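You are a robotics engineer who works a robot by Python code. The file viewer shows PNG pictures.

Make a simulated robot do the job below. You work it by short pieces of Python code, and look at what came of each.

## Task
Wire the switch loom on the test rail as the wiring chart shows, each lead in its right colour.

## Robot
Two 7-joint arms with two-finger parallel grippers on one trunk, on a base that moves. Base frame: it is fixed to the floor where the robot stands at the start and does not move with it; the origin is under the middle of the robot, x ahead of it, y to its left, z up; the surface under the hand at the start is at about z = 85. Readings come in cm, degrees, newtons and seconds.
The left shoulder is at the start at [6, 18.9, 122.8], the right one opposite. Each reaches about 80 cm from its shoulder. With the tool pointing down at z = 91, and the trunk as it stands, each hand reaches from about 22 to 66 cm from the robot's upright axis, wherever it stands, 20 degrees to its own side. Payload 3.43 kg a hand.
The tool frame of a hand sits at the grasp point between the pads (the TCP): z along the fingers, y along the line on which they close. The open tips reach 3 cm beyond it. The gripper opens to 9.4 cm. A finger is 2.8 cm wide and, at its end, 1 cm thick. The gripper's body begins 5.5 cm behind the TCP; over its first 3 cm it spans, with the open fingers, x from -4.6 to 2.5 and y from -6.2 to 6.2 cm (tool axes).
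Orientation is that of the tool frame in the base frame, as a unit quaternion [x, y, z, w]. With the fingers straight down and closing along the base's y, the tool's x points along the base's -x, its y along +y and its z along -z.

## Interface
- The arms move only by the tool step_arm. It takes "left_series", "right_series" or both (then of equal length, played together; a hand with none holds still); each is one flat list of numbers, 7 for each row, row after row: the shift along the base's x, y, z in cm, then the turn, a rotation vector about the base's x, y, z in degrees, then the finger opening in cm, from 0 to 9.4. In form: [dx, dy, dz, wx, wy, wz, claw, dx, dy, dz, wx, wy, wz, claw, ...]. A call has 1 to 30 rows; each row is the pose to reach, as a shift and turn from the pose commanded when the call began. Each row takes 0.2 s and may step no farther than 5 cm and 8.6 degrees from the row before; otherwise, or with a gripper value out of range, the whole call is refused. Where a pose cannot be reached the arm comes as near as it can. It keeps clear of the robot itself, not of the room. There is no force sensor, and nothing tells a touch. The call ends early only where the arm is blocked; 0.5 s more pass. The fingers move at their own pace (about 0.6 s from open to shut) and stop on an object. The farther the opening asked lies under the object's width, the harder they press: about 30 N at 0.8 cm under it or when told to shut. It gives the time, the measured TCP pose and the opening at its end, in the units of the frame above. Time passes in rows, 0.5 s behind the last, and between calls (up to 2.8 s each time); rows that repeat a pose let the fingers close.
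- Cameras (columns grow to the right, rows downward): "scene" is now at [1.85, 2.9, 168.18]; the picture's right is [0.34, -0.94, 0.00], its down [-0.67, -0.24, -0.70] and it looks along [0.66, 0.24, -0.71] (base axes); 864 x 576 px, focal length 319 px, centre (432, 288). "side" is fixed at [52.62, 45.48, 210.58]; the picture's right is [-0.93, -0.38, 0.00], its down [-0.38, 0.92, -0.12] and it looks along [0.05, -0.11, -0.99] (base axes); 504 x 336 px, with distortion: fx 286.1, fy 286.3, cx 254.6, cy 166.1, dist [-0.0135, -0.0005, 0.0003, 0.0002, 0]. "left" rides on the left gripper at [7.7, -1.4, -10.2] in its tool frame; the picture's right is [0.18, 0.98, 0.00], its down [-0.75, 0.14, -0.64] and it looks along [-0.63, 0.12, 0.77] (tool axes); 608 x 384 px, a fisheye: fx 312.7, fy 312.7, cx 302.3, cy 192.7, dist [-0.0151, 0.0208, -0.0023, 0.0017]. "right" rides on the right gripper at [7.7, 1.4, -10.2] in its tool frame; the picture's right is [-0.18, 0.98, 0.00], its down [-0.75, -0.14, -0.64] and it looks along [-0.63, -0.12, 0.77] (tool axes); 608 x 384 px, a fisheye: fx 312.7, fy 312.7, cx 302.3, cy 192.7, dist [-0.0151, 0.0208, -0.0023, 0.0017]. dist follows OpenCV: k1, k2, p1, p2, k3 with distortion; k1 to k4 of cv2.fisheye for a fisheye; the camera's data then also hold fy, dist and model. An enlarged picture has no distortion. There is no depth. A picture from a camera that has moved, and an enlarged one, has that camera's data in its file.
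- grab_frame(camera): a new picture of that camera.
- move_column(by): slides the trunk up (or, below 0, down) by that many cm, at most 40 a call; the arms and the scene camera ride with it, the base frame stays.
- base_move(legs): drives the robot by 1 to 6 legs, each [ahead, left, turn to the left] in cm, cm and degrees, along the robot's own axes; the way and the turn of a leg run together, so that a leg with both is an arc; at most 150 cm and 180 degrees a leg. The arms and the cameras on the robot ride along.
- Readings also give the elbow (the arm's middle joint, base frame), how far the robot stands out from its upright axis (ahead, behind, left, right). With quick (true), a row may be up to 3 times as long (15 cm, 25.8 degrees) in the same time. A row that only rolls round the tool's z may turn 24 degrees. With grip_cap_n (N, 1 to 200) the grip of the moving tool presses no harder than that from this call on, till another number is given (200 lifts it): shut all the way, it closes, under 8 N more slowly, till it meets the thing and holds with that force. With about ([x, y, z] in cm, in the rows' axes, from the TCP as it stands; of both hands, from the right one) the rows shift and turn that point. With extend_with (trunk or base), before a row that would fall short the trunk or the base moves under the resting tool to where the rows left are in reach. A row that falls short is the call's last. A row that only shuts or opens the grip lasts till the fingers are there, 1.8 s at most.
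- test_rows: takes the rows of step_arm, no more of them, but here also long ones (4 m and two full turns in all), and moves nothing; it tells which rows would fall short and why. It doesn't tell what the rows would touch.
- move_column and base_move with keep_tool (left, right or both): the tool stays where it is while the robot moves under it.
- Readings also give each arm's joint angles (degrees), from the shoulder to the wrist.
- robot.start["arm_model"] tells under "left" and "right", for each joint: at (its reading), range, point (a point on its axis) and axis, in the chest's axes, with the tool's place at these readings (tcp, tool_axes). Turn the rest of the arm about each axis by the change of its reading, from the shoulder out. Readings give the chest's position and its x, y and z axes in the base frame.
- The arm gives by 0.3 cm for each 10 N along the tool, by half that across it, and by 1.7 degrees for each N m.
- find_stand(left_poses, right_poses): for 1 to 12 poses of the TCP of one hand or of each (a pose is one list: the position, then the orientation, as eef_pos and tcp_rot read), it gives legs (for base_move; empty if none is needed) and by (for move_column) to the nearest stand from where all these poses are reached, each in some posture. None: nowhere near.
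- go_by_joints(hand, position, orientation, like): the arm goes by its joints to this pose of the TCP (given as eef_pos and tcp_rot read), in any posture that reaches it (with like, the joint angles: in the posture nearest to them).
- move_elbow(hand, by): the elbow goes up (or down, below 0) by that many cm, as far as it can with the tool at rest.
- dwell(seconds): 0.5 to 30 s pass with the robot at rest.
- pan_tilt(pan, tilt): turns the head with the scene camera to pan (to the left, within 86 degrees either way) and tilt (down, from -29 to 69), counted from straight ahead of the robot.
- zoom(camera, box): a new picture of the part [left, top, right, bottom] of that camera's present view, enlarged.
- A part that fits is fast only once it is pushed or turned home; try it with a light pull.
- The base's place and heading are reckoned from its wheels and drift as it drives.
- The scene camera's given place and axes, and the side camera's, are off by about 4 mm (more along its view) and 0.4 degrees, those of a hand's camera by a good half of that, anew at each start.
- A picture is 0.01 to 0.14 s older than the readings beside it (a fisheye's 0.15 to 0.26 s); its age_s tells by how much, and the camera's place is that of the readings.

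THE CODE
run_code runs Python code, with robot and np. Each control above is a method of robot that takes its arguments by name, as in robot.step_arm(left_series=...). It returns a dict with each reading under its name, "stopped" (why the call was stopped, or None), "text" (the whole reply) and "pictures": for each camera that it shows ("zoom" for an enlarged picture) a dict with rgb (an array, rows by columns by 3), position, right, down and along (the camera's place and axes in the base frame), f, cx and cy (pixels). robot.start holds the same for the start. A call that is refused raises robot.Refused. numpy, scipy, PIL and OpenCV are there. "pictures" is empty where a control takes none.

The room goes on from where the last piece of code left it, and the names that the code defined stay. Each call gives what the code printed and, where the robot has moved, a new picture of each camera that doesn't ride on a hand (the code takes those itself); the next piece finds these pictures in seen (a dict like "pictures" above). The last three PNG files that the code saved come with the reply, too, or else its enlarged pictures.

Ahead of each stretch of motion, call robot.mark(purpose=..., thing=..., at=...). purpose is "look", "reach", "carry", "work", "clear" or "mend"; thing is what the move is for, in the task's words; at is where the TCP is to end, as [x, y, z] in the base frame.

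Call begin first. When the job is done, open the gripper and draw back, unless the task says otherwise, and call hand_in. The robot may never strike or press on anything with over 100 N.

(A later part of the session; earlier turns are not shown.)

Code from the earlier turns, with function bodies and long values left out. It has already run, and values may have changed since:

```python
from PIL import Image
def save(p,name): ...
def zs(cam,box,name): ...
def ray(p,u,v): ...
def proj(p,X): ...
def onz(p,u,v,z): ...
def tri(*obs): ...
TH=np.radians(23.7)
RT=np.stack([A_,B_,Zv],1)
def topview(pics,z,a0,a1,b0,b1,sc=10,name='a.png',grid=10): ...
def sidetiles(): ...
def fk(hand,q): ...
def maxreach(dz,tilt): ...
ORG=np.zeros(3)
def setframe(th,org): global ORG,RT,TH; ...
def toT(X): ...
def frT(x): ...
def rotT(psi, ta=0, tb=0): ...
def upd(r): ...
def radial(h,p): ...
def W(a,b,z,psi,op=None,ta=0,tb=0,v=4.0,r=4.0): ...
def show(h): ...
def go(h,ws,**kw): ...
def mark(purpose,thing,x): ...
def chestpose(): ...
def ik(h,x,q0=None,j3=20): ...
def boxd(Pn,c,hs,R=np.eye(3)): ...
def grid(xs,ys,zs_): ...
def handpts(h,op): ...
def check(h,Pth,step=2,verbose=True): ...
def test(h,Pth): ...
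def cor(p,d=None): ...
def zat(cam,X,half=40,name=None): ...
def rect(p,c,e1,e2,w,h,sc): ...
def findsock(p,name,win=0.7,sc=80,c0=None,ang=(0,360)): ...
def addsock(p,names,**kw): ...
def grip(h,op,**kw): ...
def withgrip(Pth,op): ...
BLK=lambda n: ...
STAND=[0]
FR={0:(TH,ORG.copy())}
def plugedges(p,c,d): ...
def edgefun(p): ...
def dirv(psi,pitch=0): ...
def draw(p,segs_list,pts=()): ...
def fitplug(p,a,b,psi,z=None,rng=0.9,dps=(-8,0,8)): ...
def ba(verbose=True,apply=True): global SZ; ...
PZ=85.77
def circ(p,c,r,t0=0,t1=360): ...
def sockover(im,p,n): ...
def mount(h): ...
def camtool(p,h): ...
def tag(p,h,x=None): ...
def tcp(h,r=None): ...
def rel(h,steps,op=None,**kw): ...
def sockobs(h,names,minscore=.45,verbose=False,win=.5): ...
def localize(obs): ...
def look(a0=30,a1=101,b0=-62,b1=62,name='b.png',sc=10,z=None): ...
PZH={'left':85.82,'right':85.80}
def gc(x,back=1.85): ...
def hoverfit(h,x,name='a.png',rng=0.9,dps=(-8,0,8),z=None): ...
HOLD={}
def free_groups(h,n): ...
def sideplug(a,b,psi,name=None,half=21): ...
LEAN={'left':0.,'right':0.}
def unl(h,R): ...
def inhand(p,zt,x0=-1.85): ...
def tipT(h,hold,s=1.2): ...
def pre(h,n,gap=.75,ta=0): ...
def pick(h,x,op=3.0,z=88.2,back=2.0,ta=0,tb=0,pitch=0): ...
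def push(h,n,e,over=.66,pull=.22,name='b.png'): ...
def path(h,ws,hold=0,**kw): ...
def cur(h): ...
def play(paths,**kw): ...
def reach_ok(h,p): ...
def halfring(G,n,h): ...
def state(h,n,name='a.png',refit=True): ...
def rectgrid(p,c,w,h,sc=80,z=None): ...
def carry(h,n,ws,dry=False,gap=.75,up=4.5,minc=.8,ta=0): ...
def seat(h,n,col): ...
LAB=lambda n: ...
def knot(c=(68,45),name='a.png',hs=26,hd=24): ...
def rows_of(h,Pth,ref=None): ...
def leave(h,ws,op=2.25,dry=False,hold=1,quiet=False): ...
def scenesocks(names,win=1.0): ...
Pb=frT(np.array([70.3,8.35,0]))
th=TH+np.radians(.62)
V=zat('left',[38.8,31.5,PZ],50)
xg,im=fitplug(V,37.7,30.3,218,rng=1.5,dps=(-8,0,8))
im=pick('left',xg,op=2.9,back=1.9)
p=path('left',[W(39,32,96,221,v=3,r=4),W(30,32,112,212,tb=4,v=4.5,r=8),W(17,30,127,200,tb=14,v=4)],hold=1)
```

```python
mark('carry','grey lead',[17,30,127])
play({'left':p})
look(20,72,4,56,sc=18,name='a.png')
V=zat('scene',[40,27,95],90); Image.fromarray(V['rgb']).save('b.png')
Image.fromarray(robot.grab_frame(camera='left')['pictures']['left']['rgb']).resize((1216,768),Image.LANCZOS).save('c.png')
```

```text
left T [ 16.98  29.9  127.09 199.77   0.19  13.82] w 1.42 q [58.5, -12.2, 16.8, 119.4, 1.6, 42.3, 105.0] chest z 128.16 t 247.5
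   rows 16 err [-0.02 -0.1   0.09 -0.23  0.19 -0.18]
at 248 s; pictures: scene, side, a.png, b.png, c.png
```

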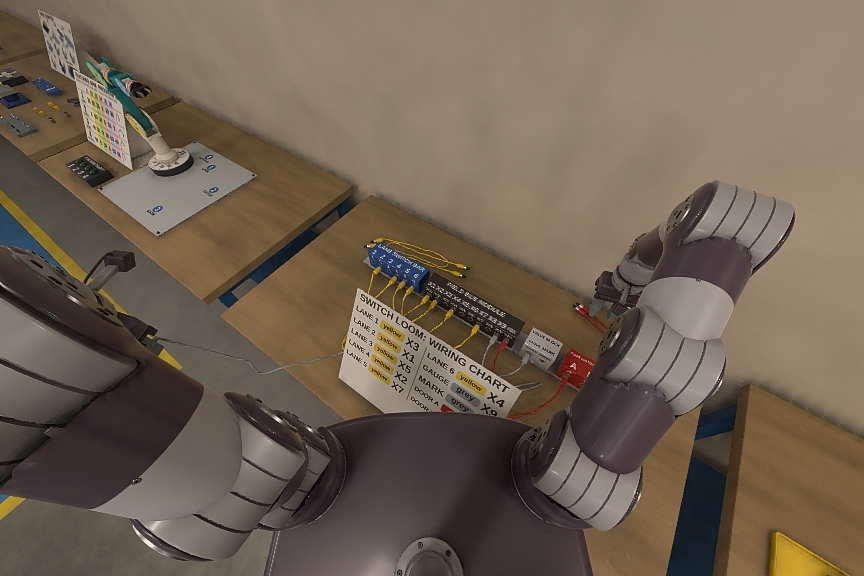

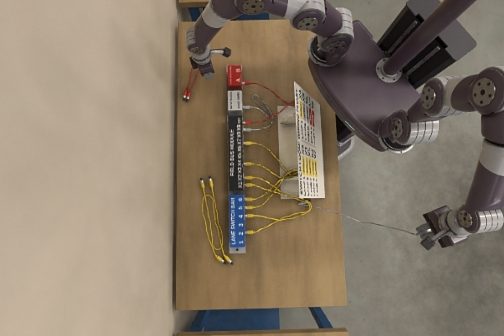

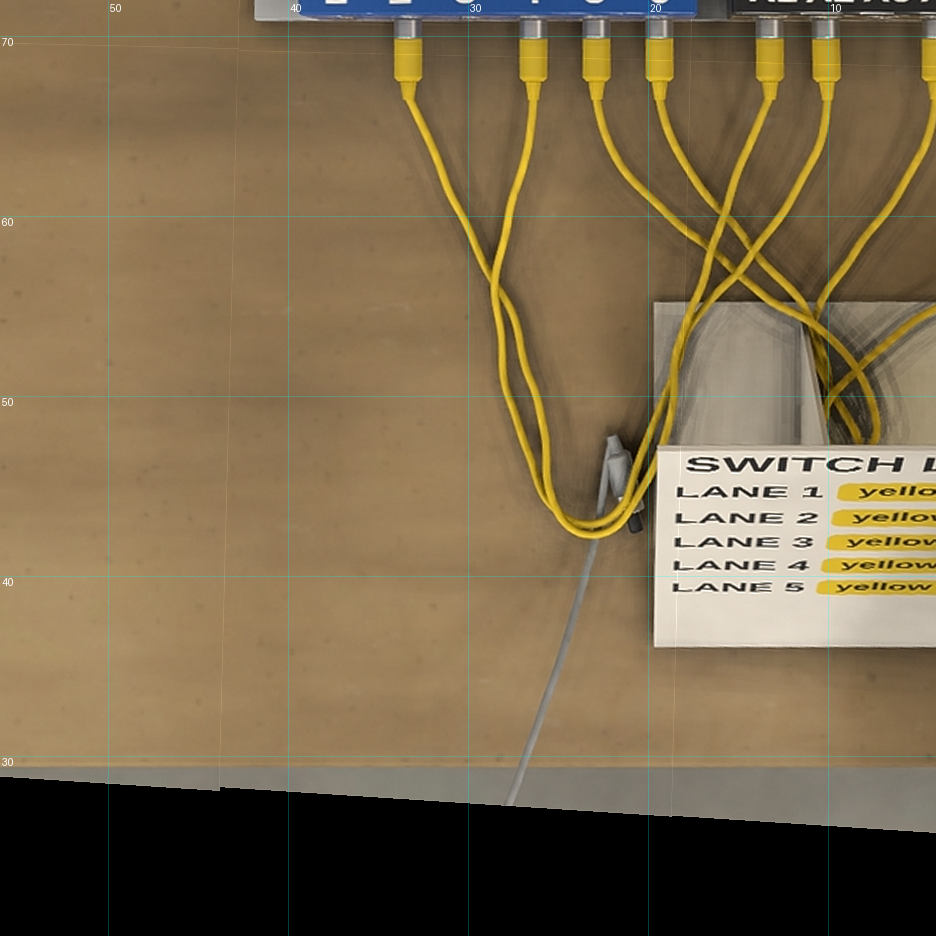

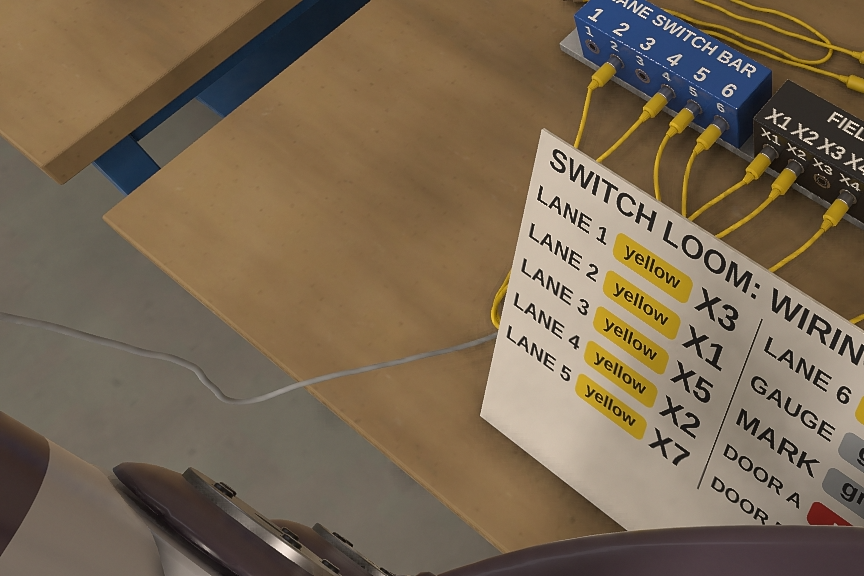

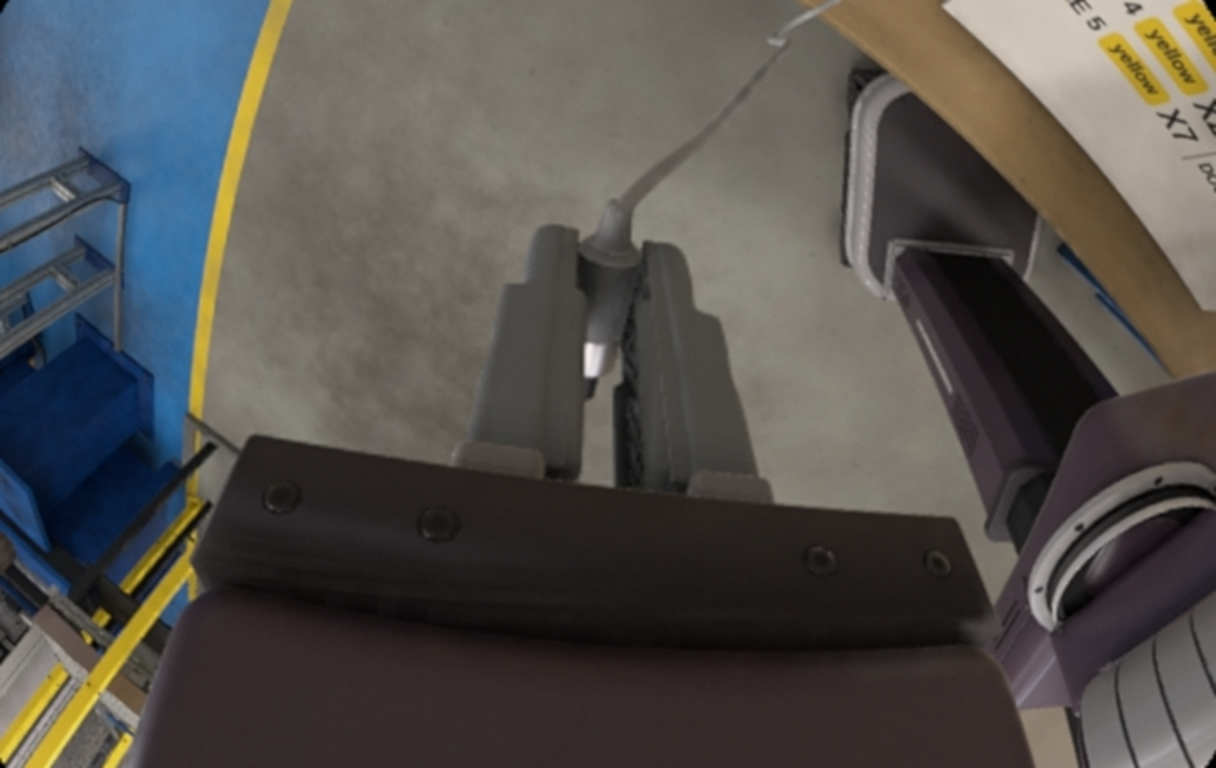

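```python
p=path('left',[W(27,31,137,195,ta=6,tb=26,v=3.5,r=5),W(30,35,141.5,188,ta=8,tb=30,v=2.5,r=4),W(33,41,141,180,ta=10,tb=31,v=2.5)],hold=1)
check('left',p); reach_ok('left',p); print(len(p))
mark('carry','grey lead',[33,41,141])
play({'left':p})
look(26,72,4,56,sc=18,name='a.png')
V=zat('scene',[40,27,95],90); Image.fromarray(V['rgb']).save('b.png')
```

```text
check left rows 13 ikerr 0.00 j6max 51 j7 106..119 j2min -18 [(('finger', 'chart'), (33.8, 4)), (('body', 'chart'), (35.4, 2)), (('cam', 'chart'), (37.5, 0)), (('elbow', 'chart'), (39.0, 0))]
13
left T [ 33.06  41.15 140.87 179.92  10.04  31.  ] w 1.42 q [35.2, 0.7, 6.8, 92.0, -1.2, 47.7, 110.1] chest z 128.16 t 250.7
   rows 13 err [ 0.06  0.14 -0.12 -0.08  0.03  0.  ]
at 252 s; pictures: scene, side, a.png, b.png
```

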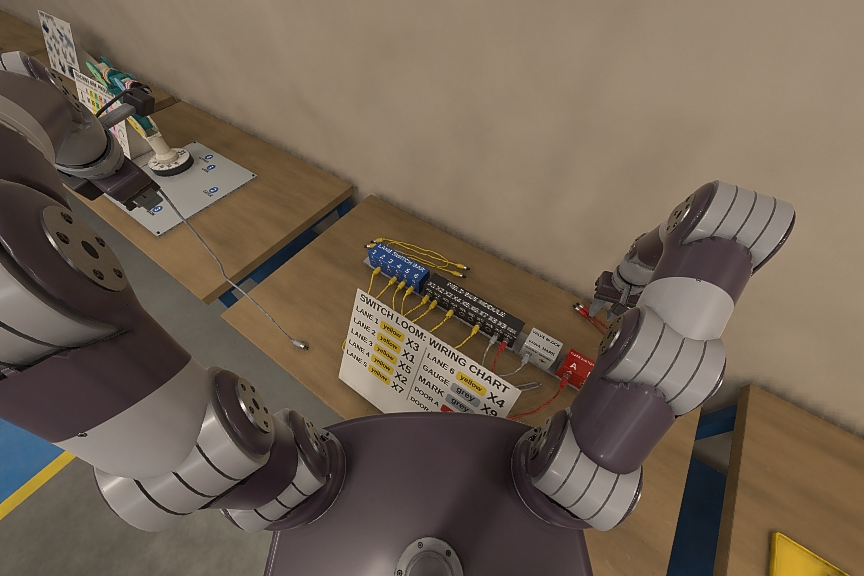

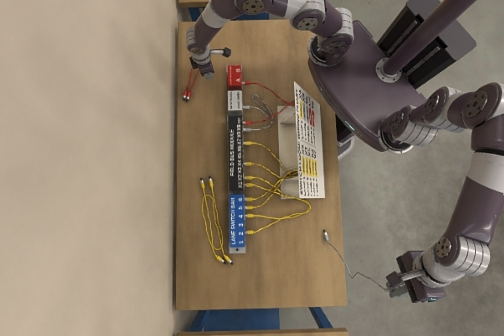

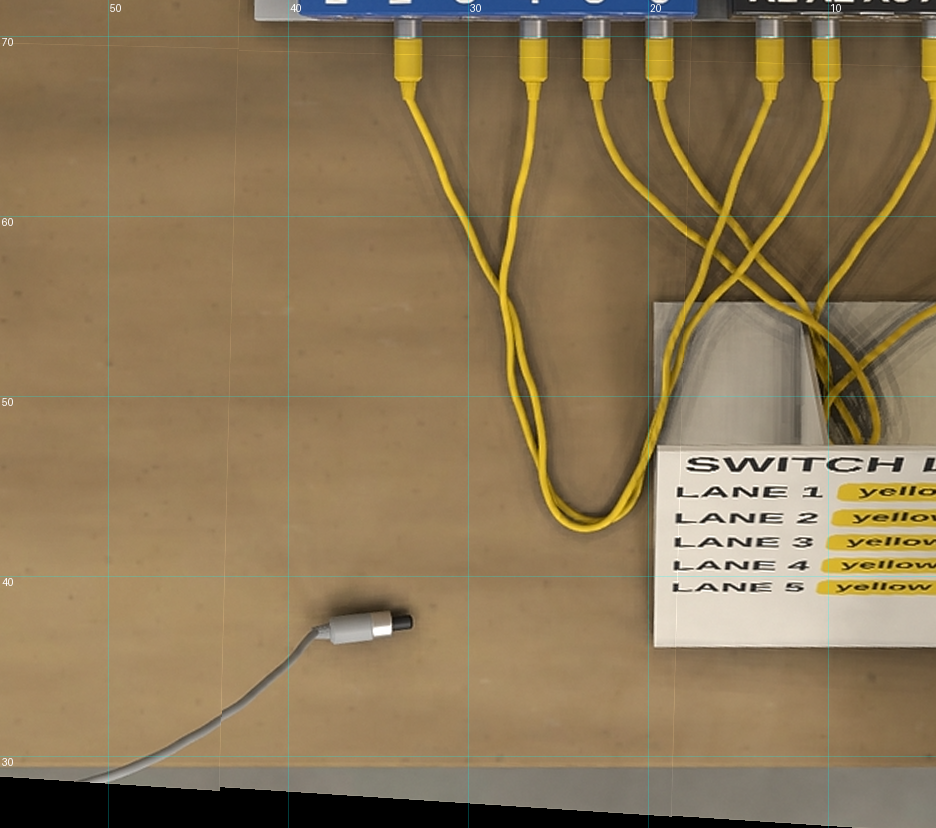

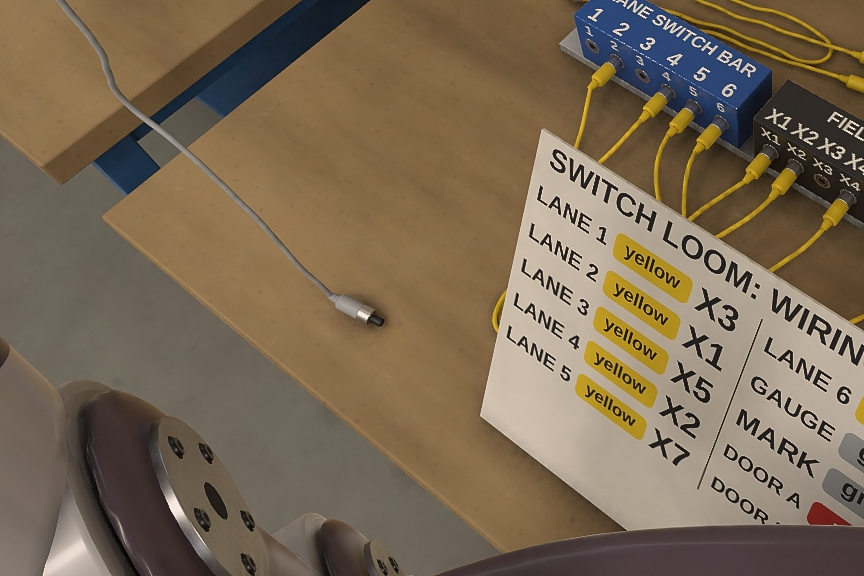

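```python
t=pre('left','X6'); print(t)
p=path('left',[W(42,39,128,138,ta=7,tb=14,v=4.5,r=7),W(54,32,116,88,ta=2,tb=2,v=4.5,r=7),W(63,18,107,40,v=4.5,r=6),W(65.5,3,100,4,v=4,r=4),W(t[0]-.5,t[1],t[2]+5,0,v=3)],hold=1)
d,e=check('left',p); reach_ok('left',p); assert d>1.5
mark('carry','grey plug to X6',t)
play({'left':p})
ob=sockobs('left',[['X5','X6'],['X3'],['X8']],verbose=True,win=.9); print(localize(ob))
Image.fromarray(robot.grab_frame(camera='left')['pictures']['left']['rgb']).resize((1216,768),Image.LANCZOS).save('c.png')
look(26,76,-30,56,sc=12,name='a.png')
```

```text
[66.86 -1.46 91.8 ]
check left rows 28 ikerr 0.00 j6max 51 j7 1..108 j2min -4 [(('finger', 'blocks'), (3.0, 27)), (('cam', 'chart'), (3.1, 22)), (('body', 'chart'), (5.5, 16)), (('finger', 'chart'), (6.6, 16))]
left T [66.2  -1.55 96.82 -0.13  0.04 -0.44] w 1.42 q [-36.1, 54.8, 21.3, 69.3, 0.7, 34.4, 0.2] chest z 128.24 t 258.6
   rows 28 err [-0.16 -0.08  0.02 -0.13  0.04 -0.44]
X5 db -0.99 dz -0.96 score 0.05
X6 db 0.57 dz 0.21 score 0.15
X3 db -0.25 dz 0.06 score 0.95
X8 db -0.16 dz 0.04 score 1.09
(array([-0.06,  0.18,  0.05]), np.float64(0.11719280906611959))
at 259 s; pictures: scene, side, c.png, a.png
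```

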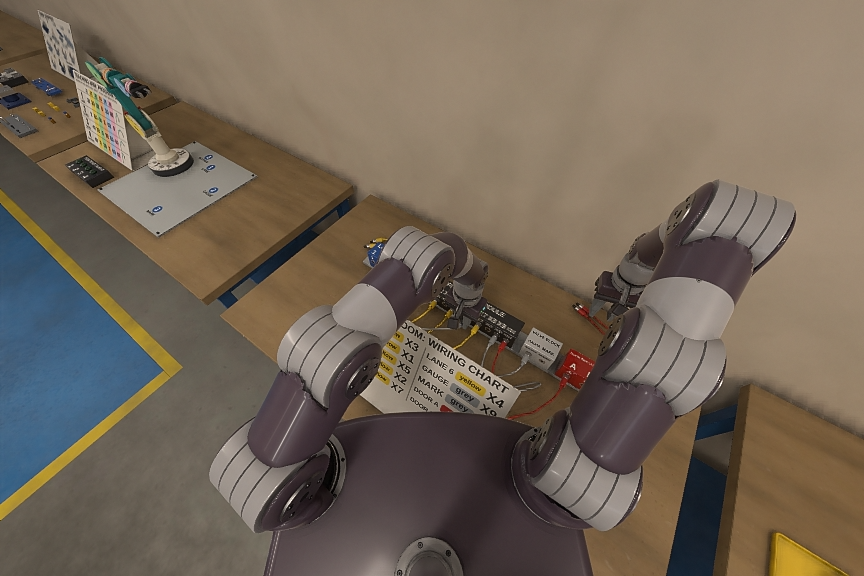

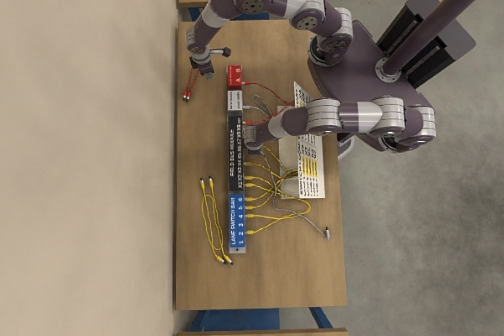

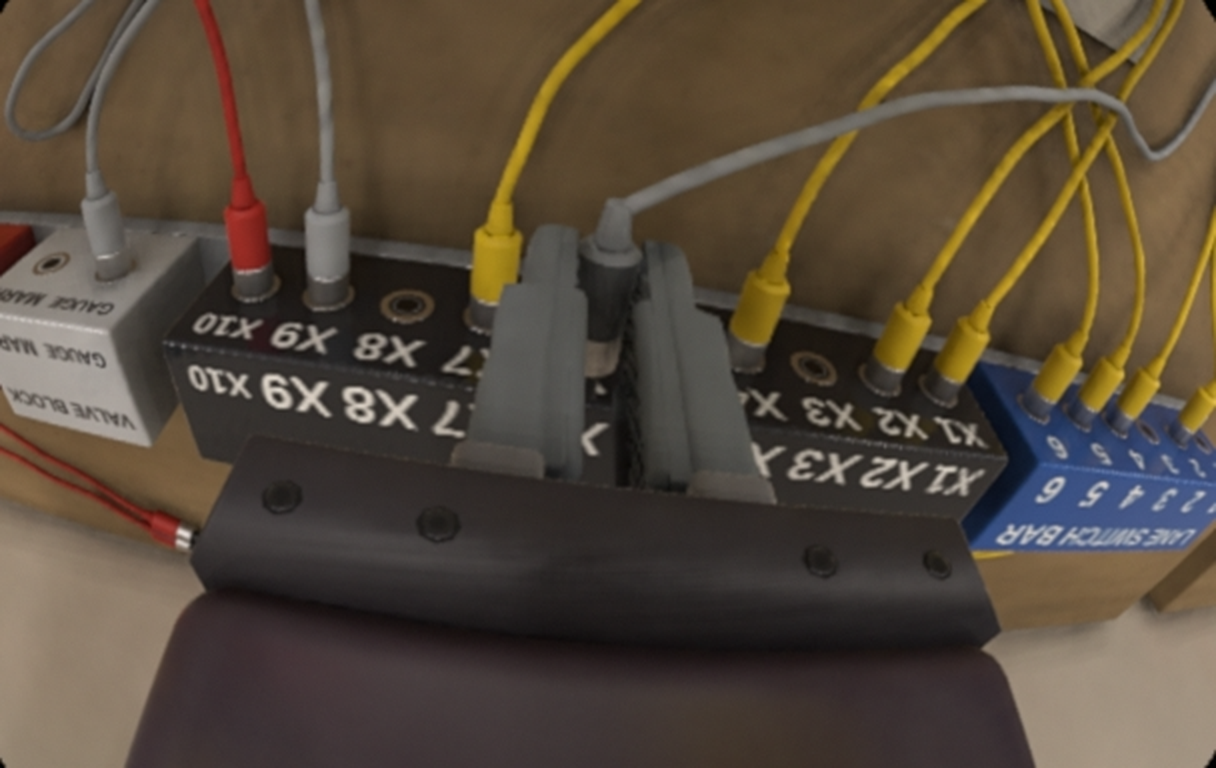

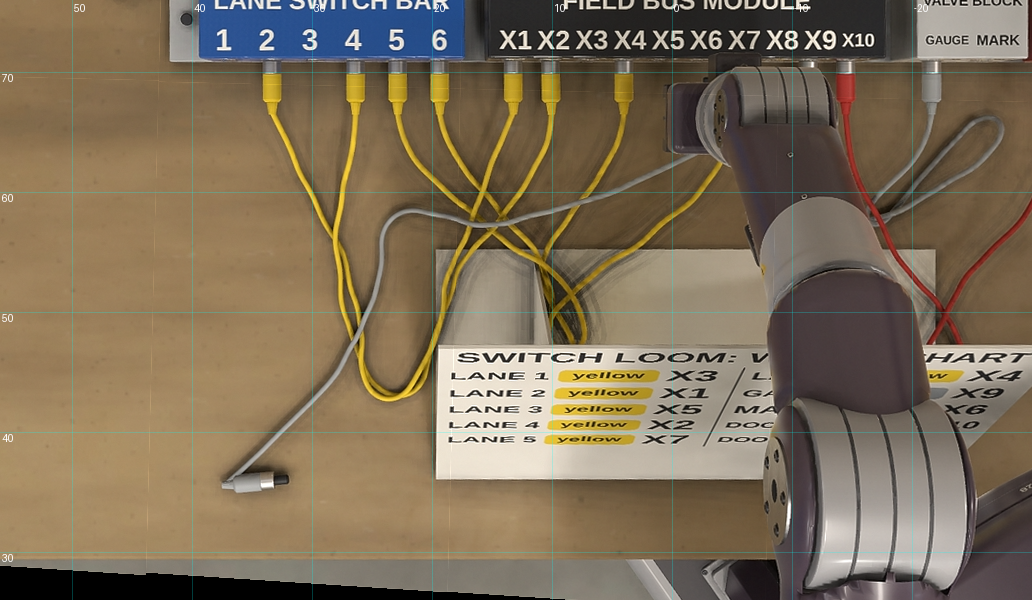

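```python
ob=sockobs('left',[['X3'],['X8'],['MARK']],verbose=True,win=.7); sh,rm=localize(ob); print(sh,rm)
setframe(TH,ORG+RT@np.array([-sh[0],-sh[1],0])); FR[1]=(TH,ORG.copy())
t=pre('left','X6'); c=cur('left')
p=path('left',[W(t[0]-.15,t[1],t[2]+1.5,0,v=2.5,r=1.2),W(*t,0,v=1.5)],hold=1); d,e=check('left',p); assert d>.8
play({'left':p})
e,ob=state('left','X6')
```

```text
X3 db -0.25 dz 0.06 score 0.95
X8 db -0.16 dz 0.04 score 1.09
MARK db -0.15 dz 0.01 score 0.88
[-0.06  0.17  0.04] 0.16130299422139388
check left rows 6 ikerr 0.00 j6max 34 j7 0..1 j2min 57 [(('finger', 'blocks'), (2.4, 4)), (('body', 'blocks'), (4.2, 5)), (('cam', 'chart'), (5.1, 0)), (('bump', 'blocks'), (6.0, 5))]
left T [67.   -1.33 91.96 -0.08 -0.01  0.32] w 1.42 q [-36.4, 64.1, 20.3, 62.2, -0.6, 33.2, 1.6] chest z 128.24 t 260.0
   rows 6 err [ 0.14  0.14  0.16 -0.08 -0.01  0.32]
in hand x -1.845 y 0.070 z 2.30 score 0.47
half ring [0.01 0.2 ] score 0.81 from the others [0.04 0.15]
['X3', 'X8'] shift [-0.19 -0.04  0.03] rms 1.0 | tip-socket [-0.84  0.14  0.19] D -0.67 ang [-0.08 -0.01  0.32]
at 260 s; pictures: scene, side, a.png
```

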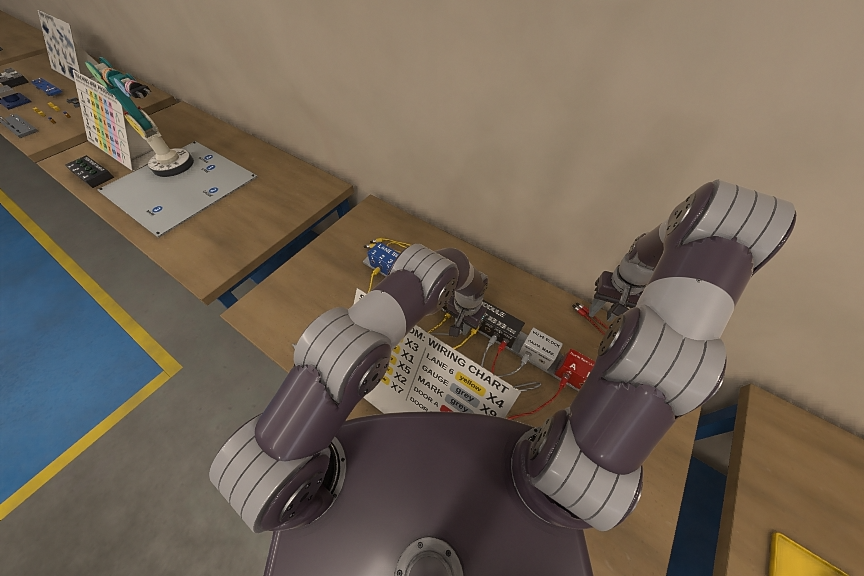

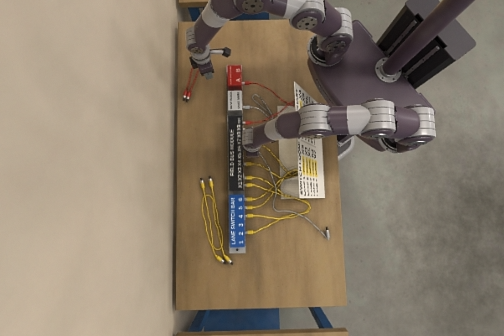

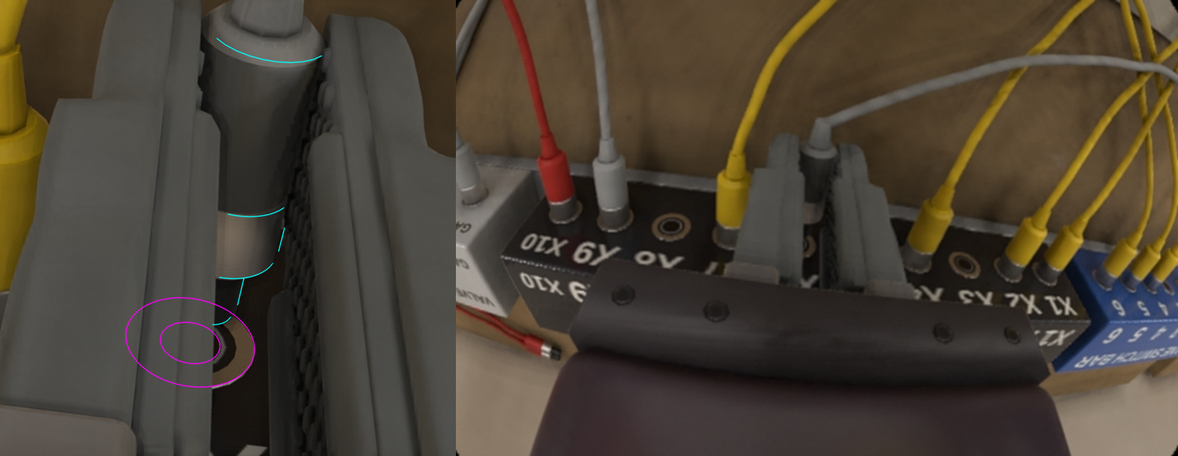

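```python
ok=seat('left','X6','grey')
look(28,50,22,48,sc=36,name='c.png')
```

```text
in hand x -1.845 y 0.069 z 2.30 score 0.48
half ring [0.01 0.2 ] score 0.81 from the others [0.04 0.15]
['X3', 'X8'] shift [-0.19 -0.04  0.03] rms 1.0 | tip-socket [-0.84  0.14  0.19] D -0.67 ang [-0.08 -0.01  0.32]
left T [68.91 -1.55 91.74 -0.02  0.06  0.4 ] w 1.42 q [-36.6, 68.8, 17.0, 56.4, -0.7, 37.6, 1.9] chest z 128.23 t 261.9
['X3', 'X8'] shift [-0.11  0.07  0.05] rms 0.1 | tip-socket [ 1.15  0.03 -0.  ] D 1.14 ang [-0.02  0.06  0.4 ]
SEATED
at 262 s; pictures: scene, side, a.png, b.png, c.png
```

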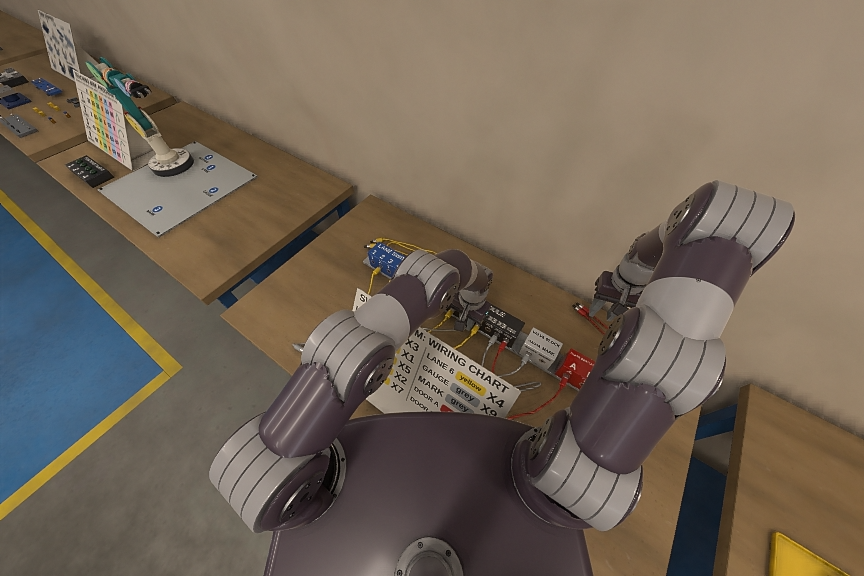

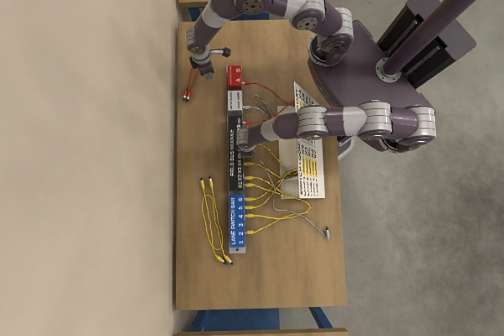

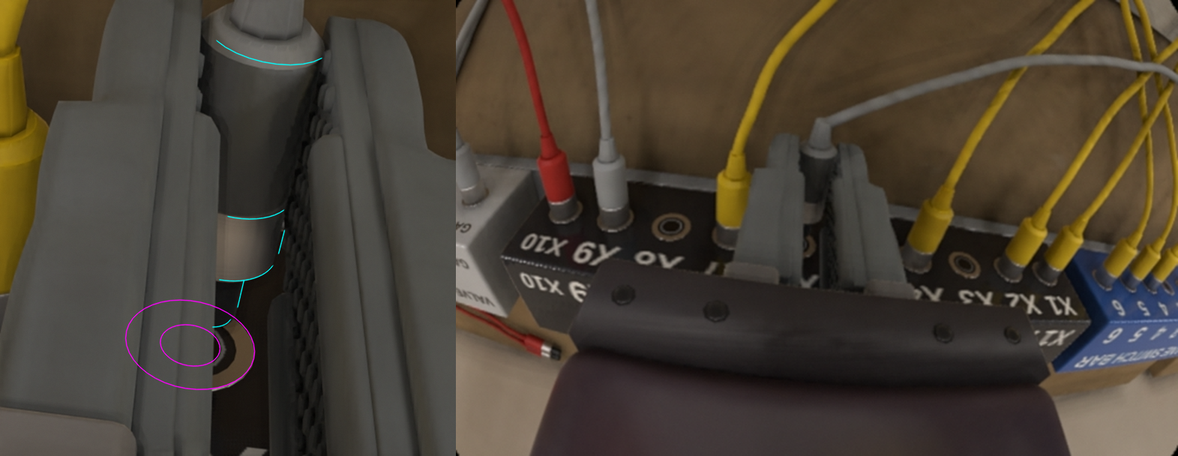

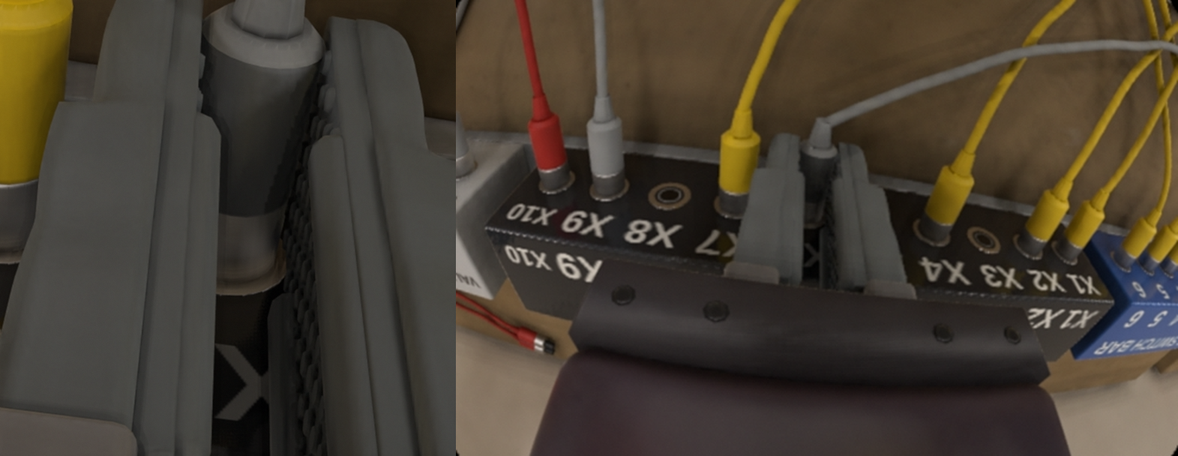

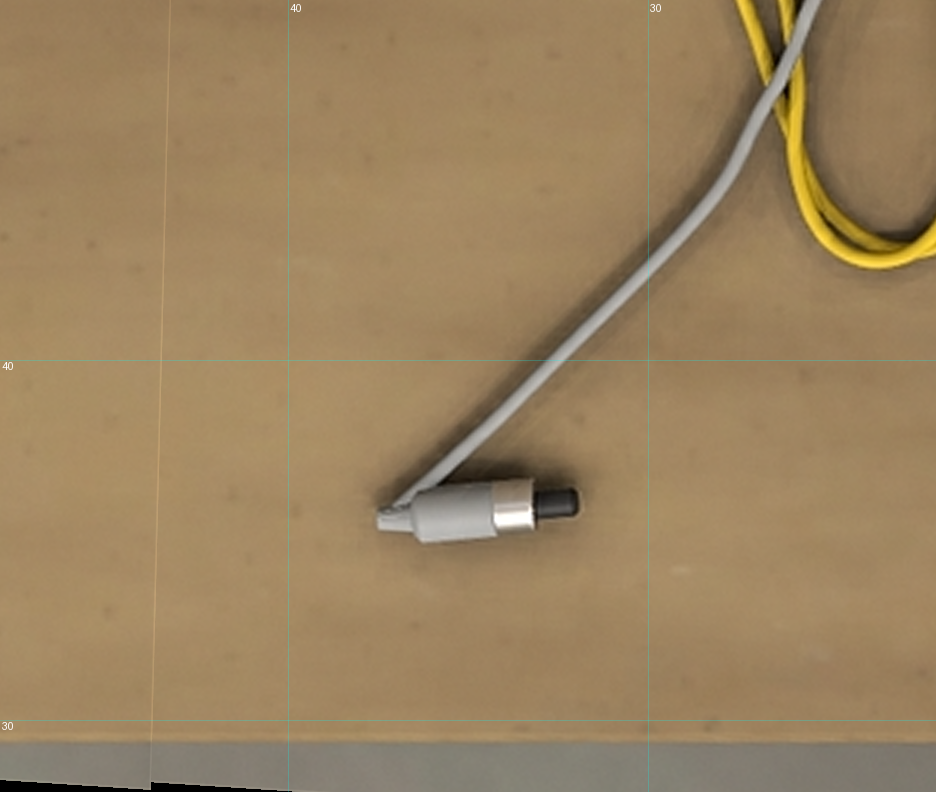

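```python
xg=np.array([36.0,33.2,-85.])
ws=[W(66.5,10,101,-14,op=2.6,v=4.8,r=5),W(60,29,102,-50,v=4.8,r=8),W(44,33,99,-80,v=4.5,r=5),W(*gc(xg,-.6),93.5,xg[2],v=3)]
p=leave('left',ws,dry=True); print(len(p))
mark('reach','second grey plug',[*gc(xg,1.9),88.2])
leave('left',ws)
xg=hoverfit('left',xg)
```

```text
check left rows 18 ikerr 0.00 j6max 43 j7 -148..-2 j2min 47 [(('finger', 'blocks'), (1.4, 0)), (('cam', 'chart'), (2.2, 4)), (('body', 'chart'), (4.6, 8)), (('bump', 'chart'), (5.9, 10))]
21
check left rows 18 ikerr 0.00 j6max 43 j7 -148..-2 j2min 47 [(('finger', 'blocks'), (1.4, 0)), (('cam', 'chart'), (2.2, 4)), (('body', 'chart'), (4.6, 8)), (('bump', 'chart'), (5.9, 10))]
left T [ 35.88  32.66  93.57 -84.56   0.04  -0.  ] w 2.59 q [27.1, 43.4, 35.2, 86.9, 0.6, 14.4, -147.5] chest z 128.17 t 267.4
   rows 21 err [-0.18  0.06  0.07  0.44  0.04 -0.  ]
plug front [ 35.9   33.3  -84.92] score 0.67
at 267 s; pictures: scene, side, a.png
```

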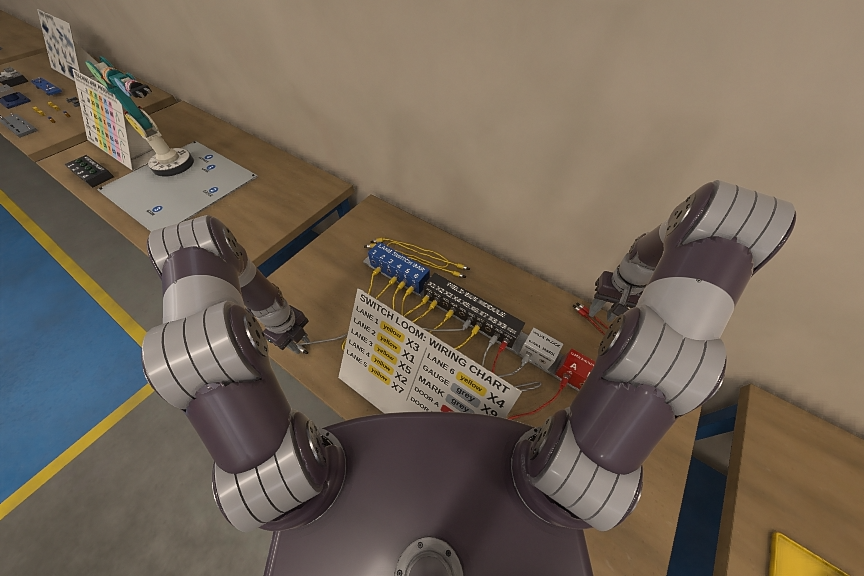

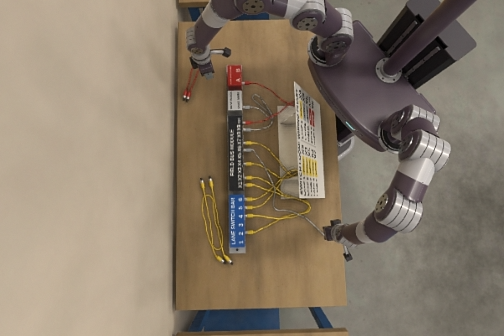

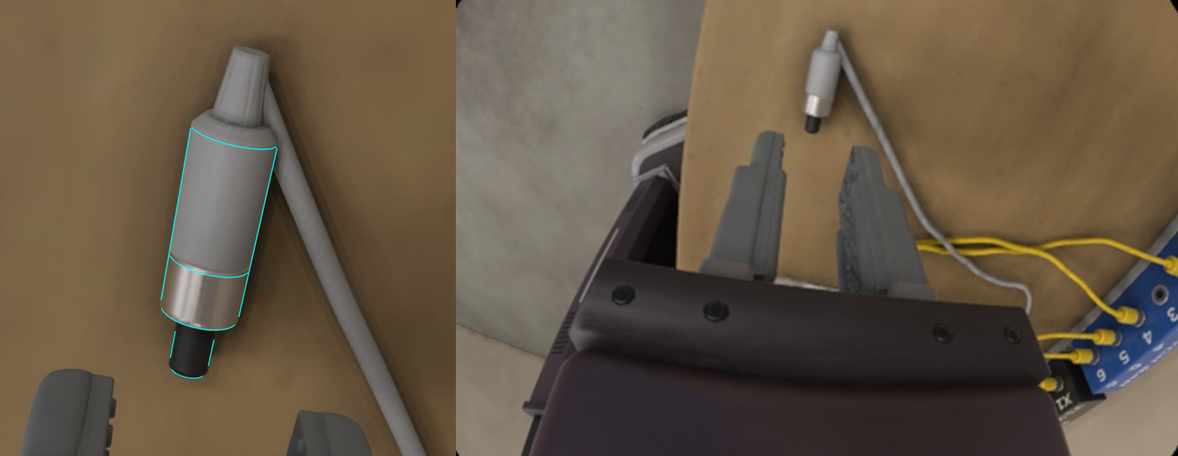

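```python
V=zat('left',[*gc(xg,1.3),PZ],60)
d=dirv(xg[2])[:2]; nrm=np.array([-d[1],d[0]])
for uv in [(412,450),(350,320),(290,180)]:
    P_=toT(onz(V,uv[0]*608/456,uv[1]*608/456,85.3))[:2]-xg[:2]; print('along %.2f lateral %.2f'%(P_@d,P_@nrm))
g0=gc(xg,-1.4)-.15*nrm; g1=gc(xg,1.9)-.05*nrm
p=path('left',[W(*g0,88.15,xg[2],op=2.6,v=2.2,r=.8),W(*g1,88.15,xg[2],v=1.0)],hold=1); print(p.round(2))
play({'left':p})
c=cur('left'); G=zat('left',[*(c[:2]+.3*d),PZ],70); full=np.array(Image.fromarray(robot.grab_frame(camera='left')['pictures']['left']['rgb']).resize((963,608),Image.LANCZOS))
x2,im=fitplug(G,*xg,rng=1.5,dps=(-10,0,10))
Image.fromarray(np.hstack([im,full])).resize((1178,456),Image.LANCZOS).save('a.png')
```

```text
along 2.14 lateral 4.79
along -0.33 lateral 2.69
along -2.57 lateral 0.92
[[ 35.88  32.53  92.64 -84.62   0.03  -0.     2.6 ]
 [ 35.87  32.27  90.84 -84.74   0.02  -0.     2.6 ]
 [ 35.87  32.01  88.94 -84.87   0.01  -0.     2.6 ]
 [ 35.82  32.71  88.15 -84.92   0.     0.     2.6 ]
 [ 35.77  33.59  88.15 -84.92   0.     0.     2.6 ]
 [ 35.72  34.47  88.15 -84.92   0.     0.     2.6 ]
 [ 35.69  34.99  88.15 -84.92   0.     0.     2.6 ]
 [ 35.68  35.15  88.15 -84.92   0.     0.     2.6 ]
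 [ 35.68  35.19  88.15 -84.92   0.     0.     2.6 ]]
left T [ 35.86  35.14  88.02 -85.12  -0.09  -0.24] w 2.59 q [28.9, 55.9, 33.1, 75.8, 0.5, 15.3, -149.7] chest z 128.17 t 269.7
   rows 9 err [ 0.19 -0.05 -0.13 -0.2  -0.09 -0.25]
plug front [ 35.73  34.64 -88.61] score 0.75
at 270 s; pictures: scene, side, a.png
```

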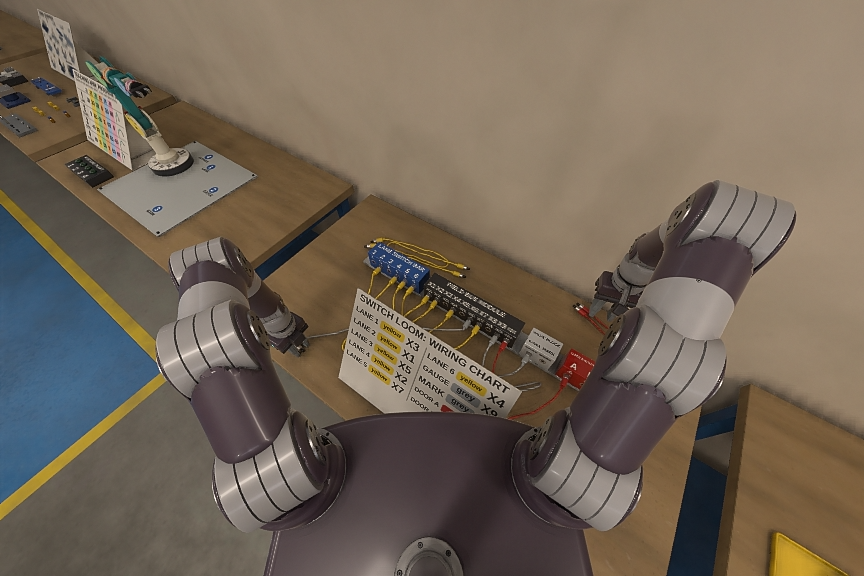

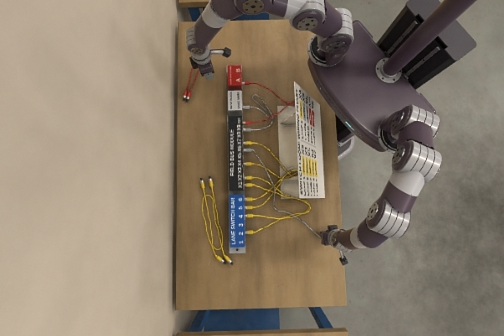

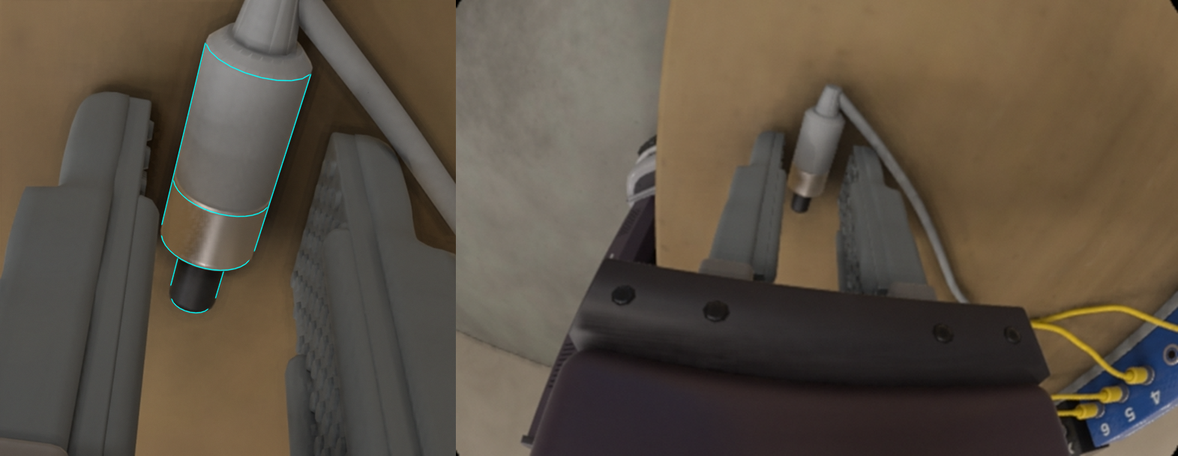

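```python
rear=x2[:2]-4.3*dirv(x2[2])[:2]; ps=-103
g=rear+(4.3-2.45)*dirv(ps)[:2]; c=cur('left'); print(g)
mid=rear+3.7*dirv(-97)[:2]
p=path('left',[W(*mid,88.15,-97,op=1.85,v=1.0,r=.5),W(*g,88.15,ps,v=.9)],hold=1); p[:,6]=1.85; print(p.round(2)); reach_ok('left',p)
play({'left':p})
c=cur('left'); d=dirv(c[3])[:2]; G=zat('left',[*(c[:2]+.3*d),PZ],70); full=np.array(Image.fromarray(robot.grab_frame(camera='left')['pictures']['left']['rgb']).resize((963,608),Image.LANCZOS))
x3,im=fitplug(G,*(c[:2]+1.8*d),c[3],rng=1.0,dps=(-8,0,8)); print('back',(x3[:2]-c[:2])@d)
Image.fromarray(np.hstack([im,full])).resize((1178,456),Image.LANCZOS).save('a.png')
```

```text
[35.21 37.13]
[[  35.71   35.16   88.05  -87.9    -0.07   -0.19    1.85]
 [  35.37   35.26   88.11  -93.83   -0.02   -0.07    1.85]
 [  35.19   35.71   88.15  -98.39   -0.     -0.      1.85]
 [  35.2    36.49   88.15 -100.93    0.      0.      1.85]
 [  35.21   36.95   88.15 -102.42    0.      0.      1.85]
 [  35.21   37.1    88.15 -102.88    0.      0.      1.85]
 [  35.21   37.13   88.15 -103.      0.      0.      1.85]]
left T [  35.01   37.22   88.18 -102.84   -0.17    0.14] w 1.9 q [30.9, 57.7, 31.3, 73.2, -0.3, 17.7, -168.6] chest z 128.17 t 271.3
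   rows 7 err [-0.2   0.08  0.03  0.16 -0.17  0.14]
plug front [  34.71   35.65 -106.23] score 0.58
back 1.5911955771273862
at 271 s; pictures: scene, side, a.png
```

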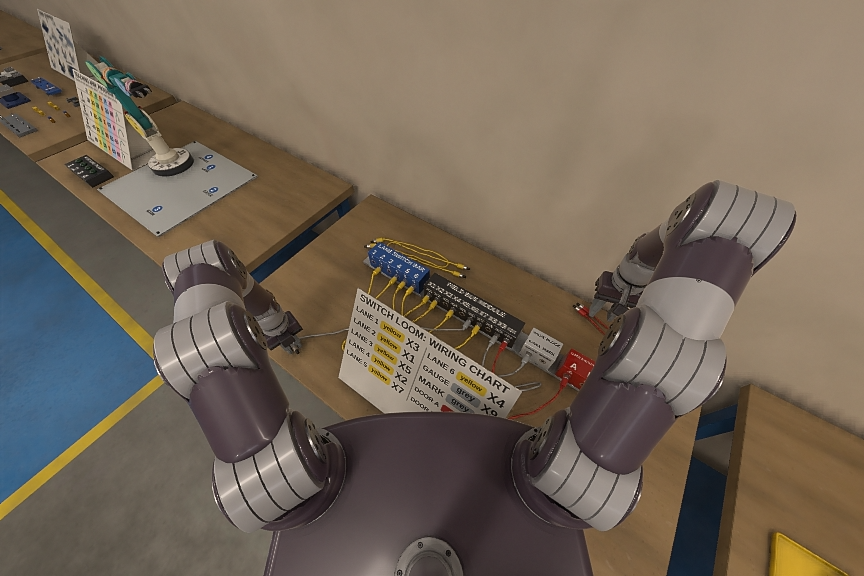

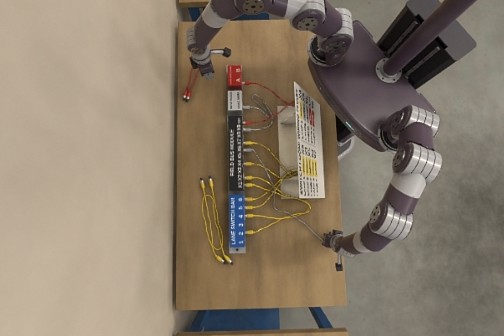

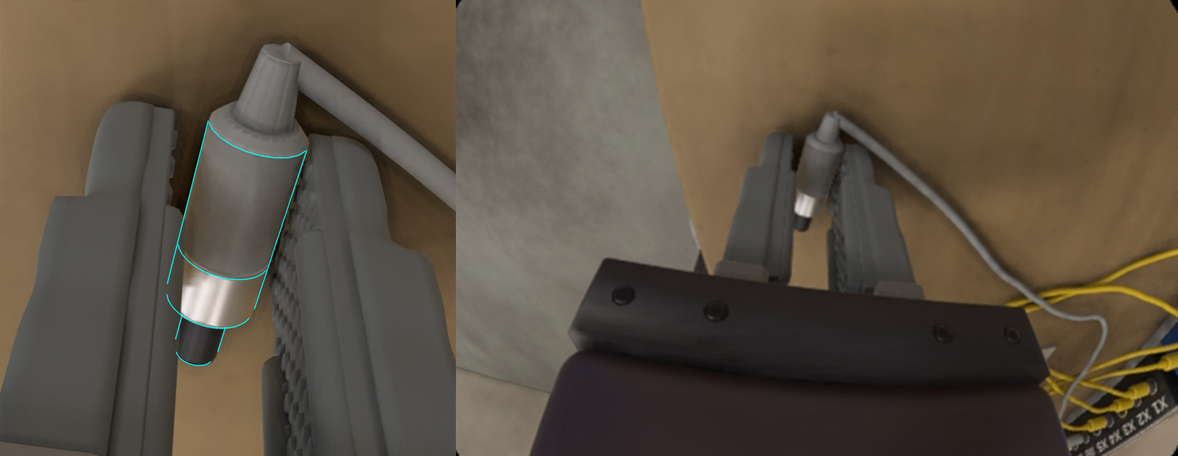

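```python
r=rel('left',[[0,0,0,0.3]]); h='left'
zz=(cur(h)[2]+toT(r[h+'_eef_pos'])[2])/2; zt=zz-PZH[h]; c=cur(h)
G=zat(h,[*(c[:2]+1.2*dirv(c[3])[:2]),PZ],55); hd,im=inhand(G,zt,-1.6); HOLD[h]=hd; LEAN[h]=0; Image.fromarray(im).save('a.png')
look(80,104,-58,-18,sc=26,name='b.png')
Image.fromarray(robot.grab_frame(camera='right')['pictures']['right']['rgb']).resize((1216,768),Image.LANCZOS).save('c.png')
```

```text
left T [  35.02   37.22   88.2  -102.83   -0.22    0.11] w 1.4 q [30.9, 57.7, 31.3, 73.1, -0.4, 17.8, -168.5] chest z 128.17 t 271.9
in hand x -1.593 y 0.017 z 2.38 score 0.48
at 272 s; pictures: scene, side, a.png, b.png, c.png
```

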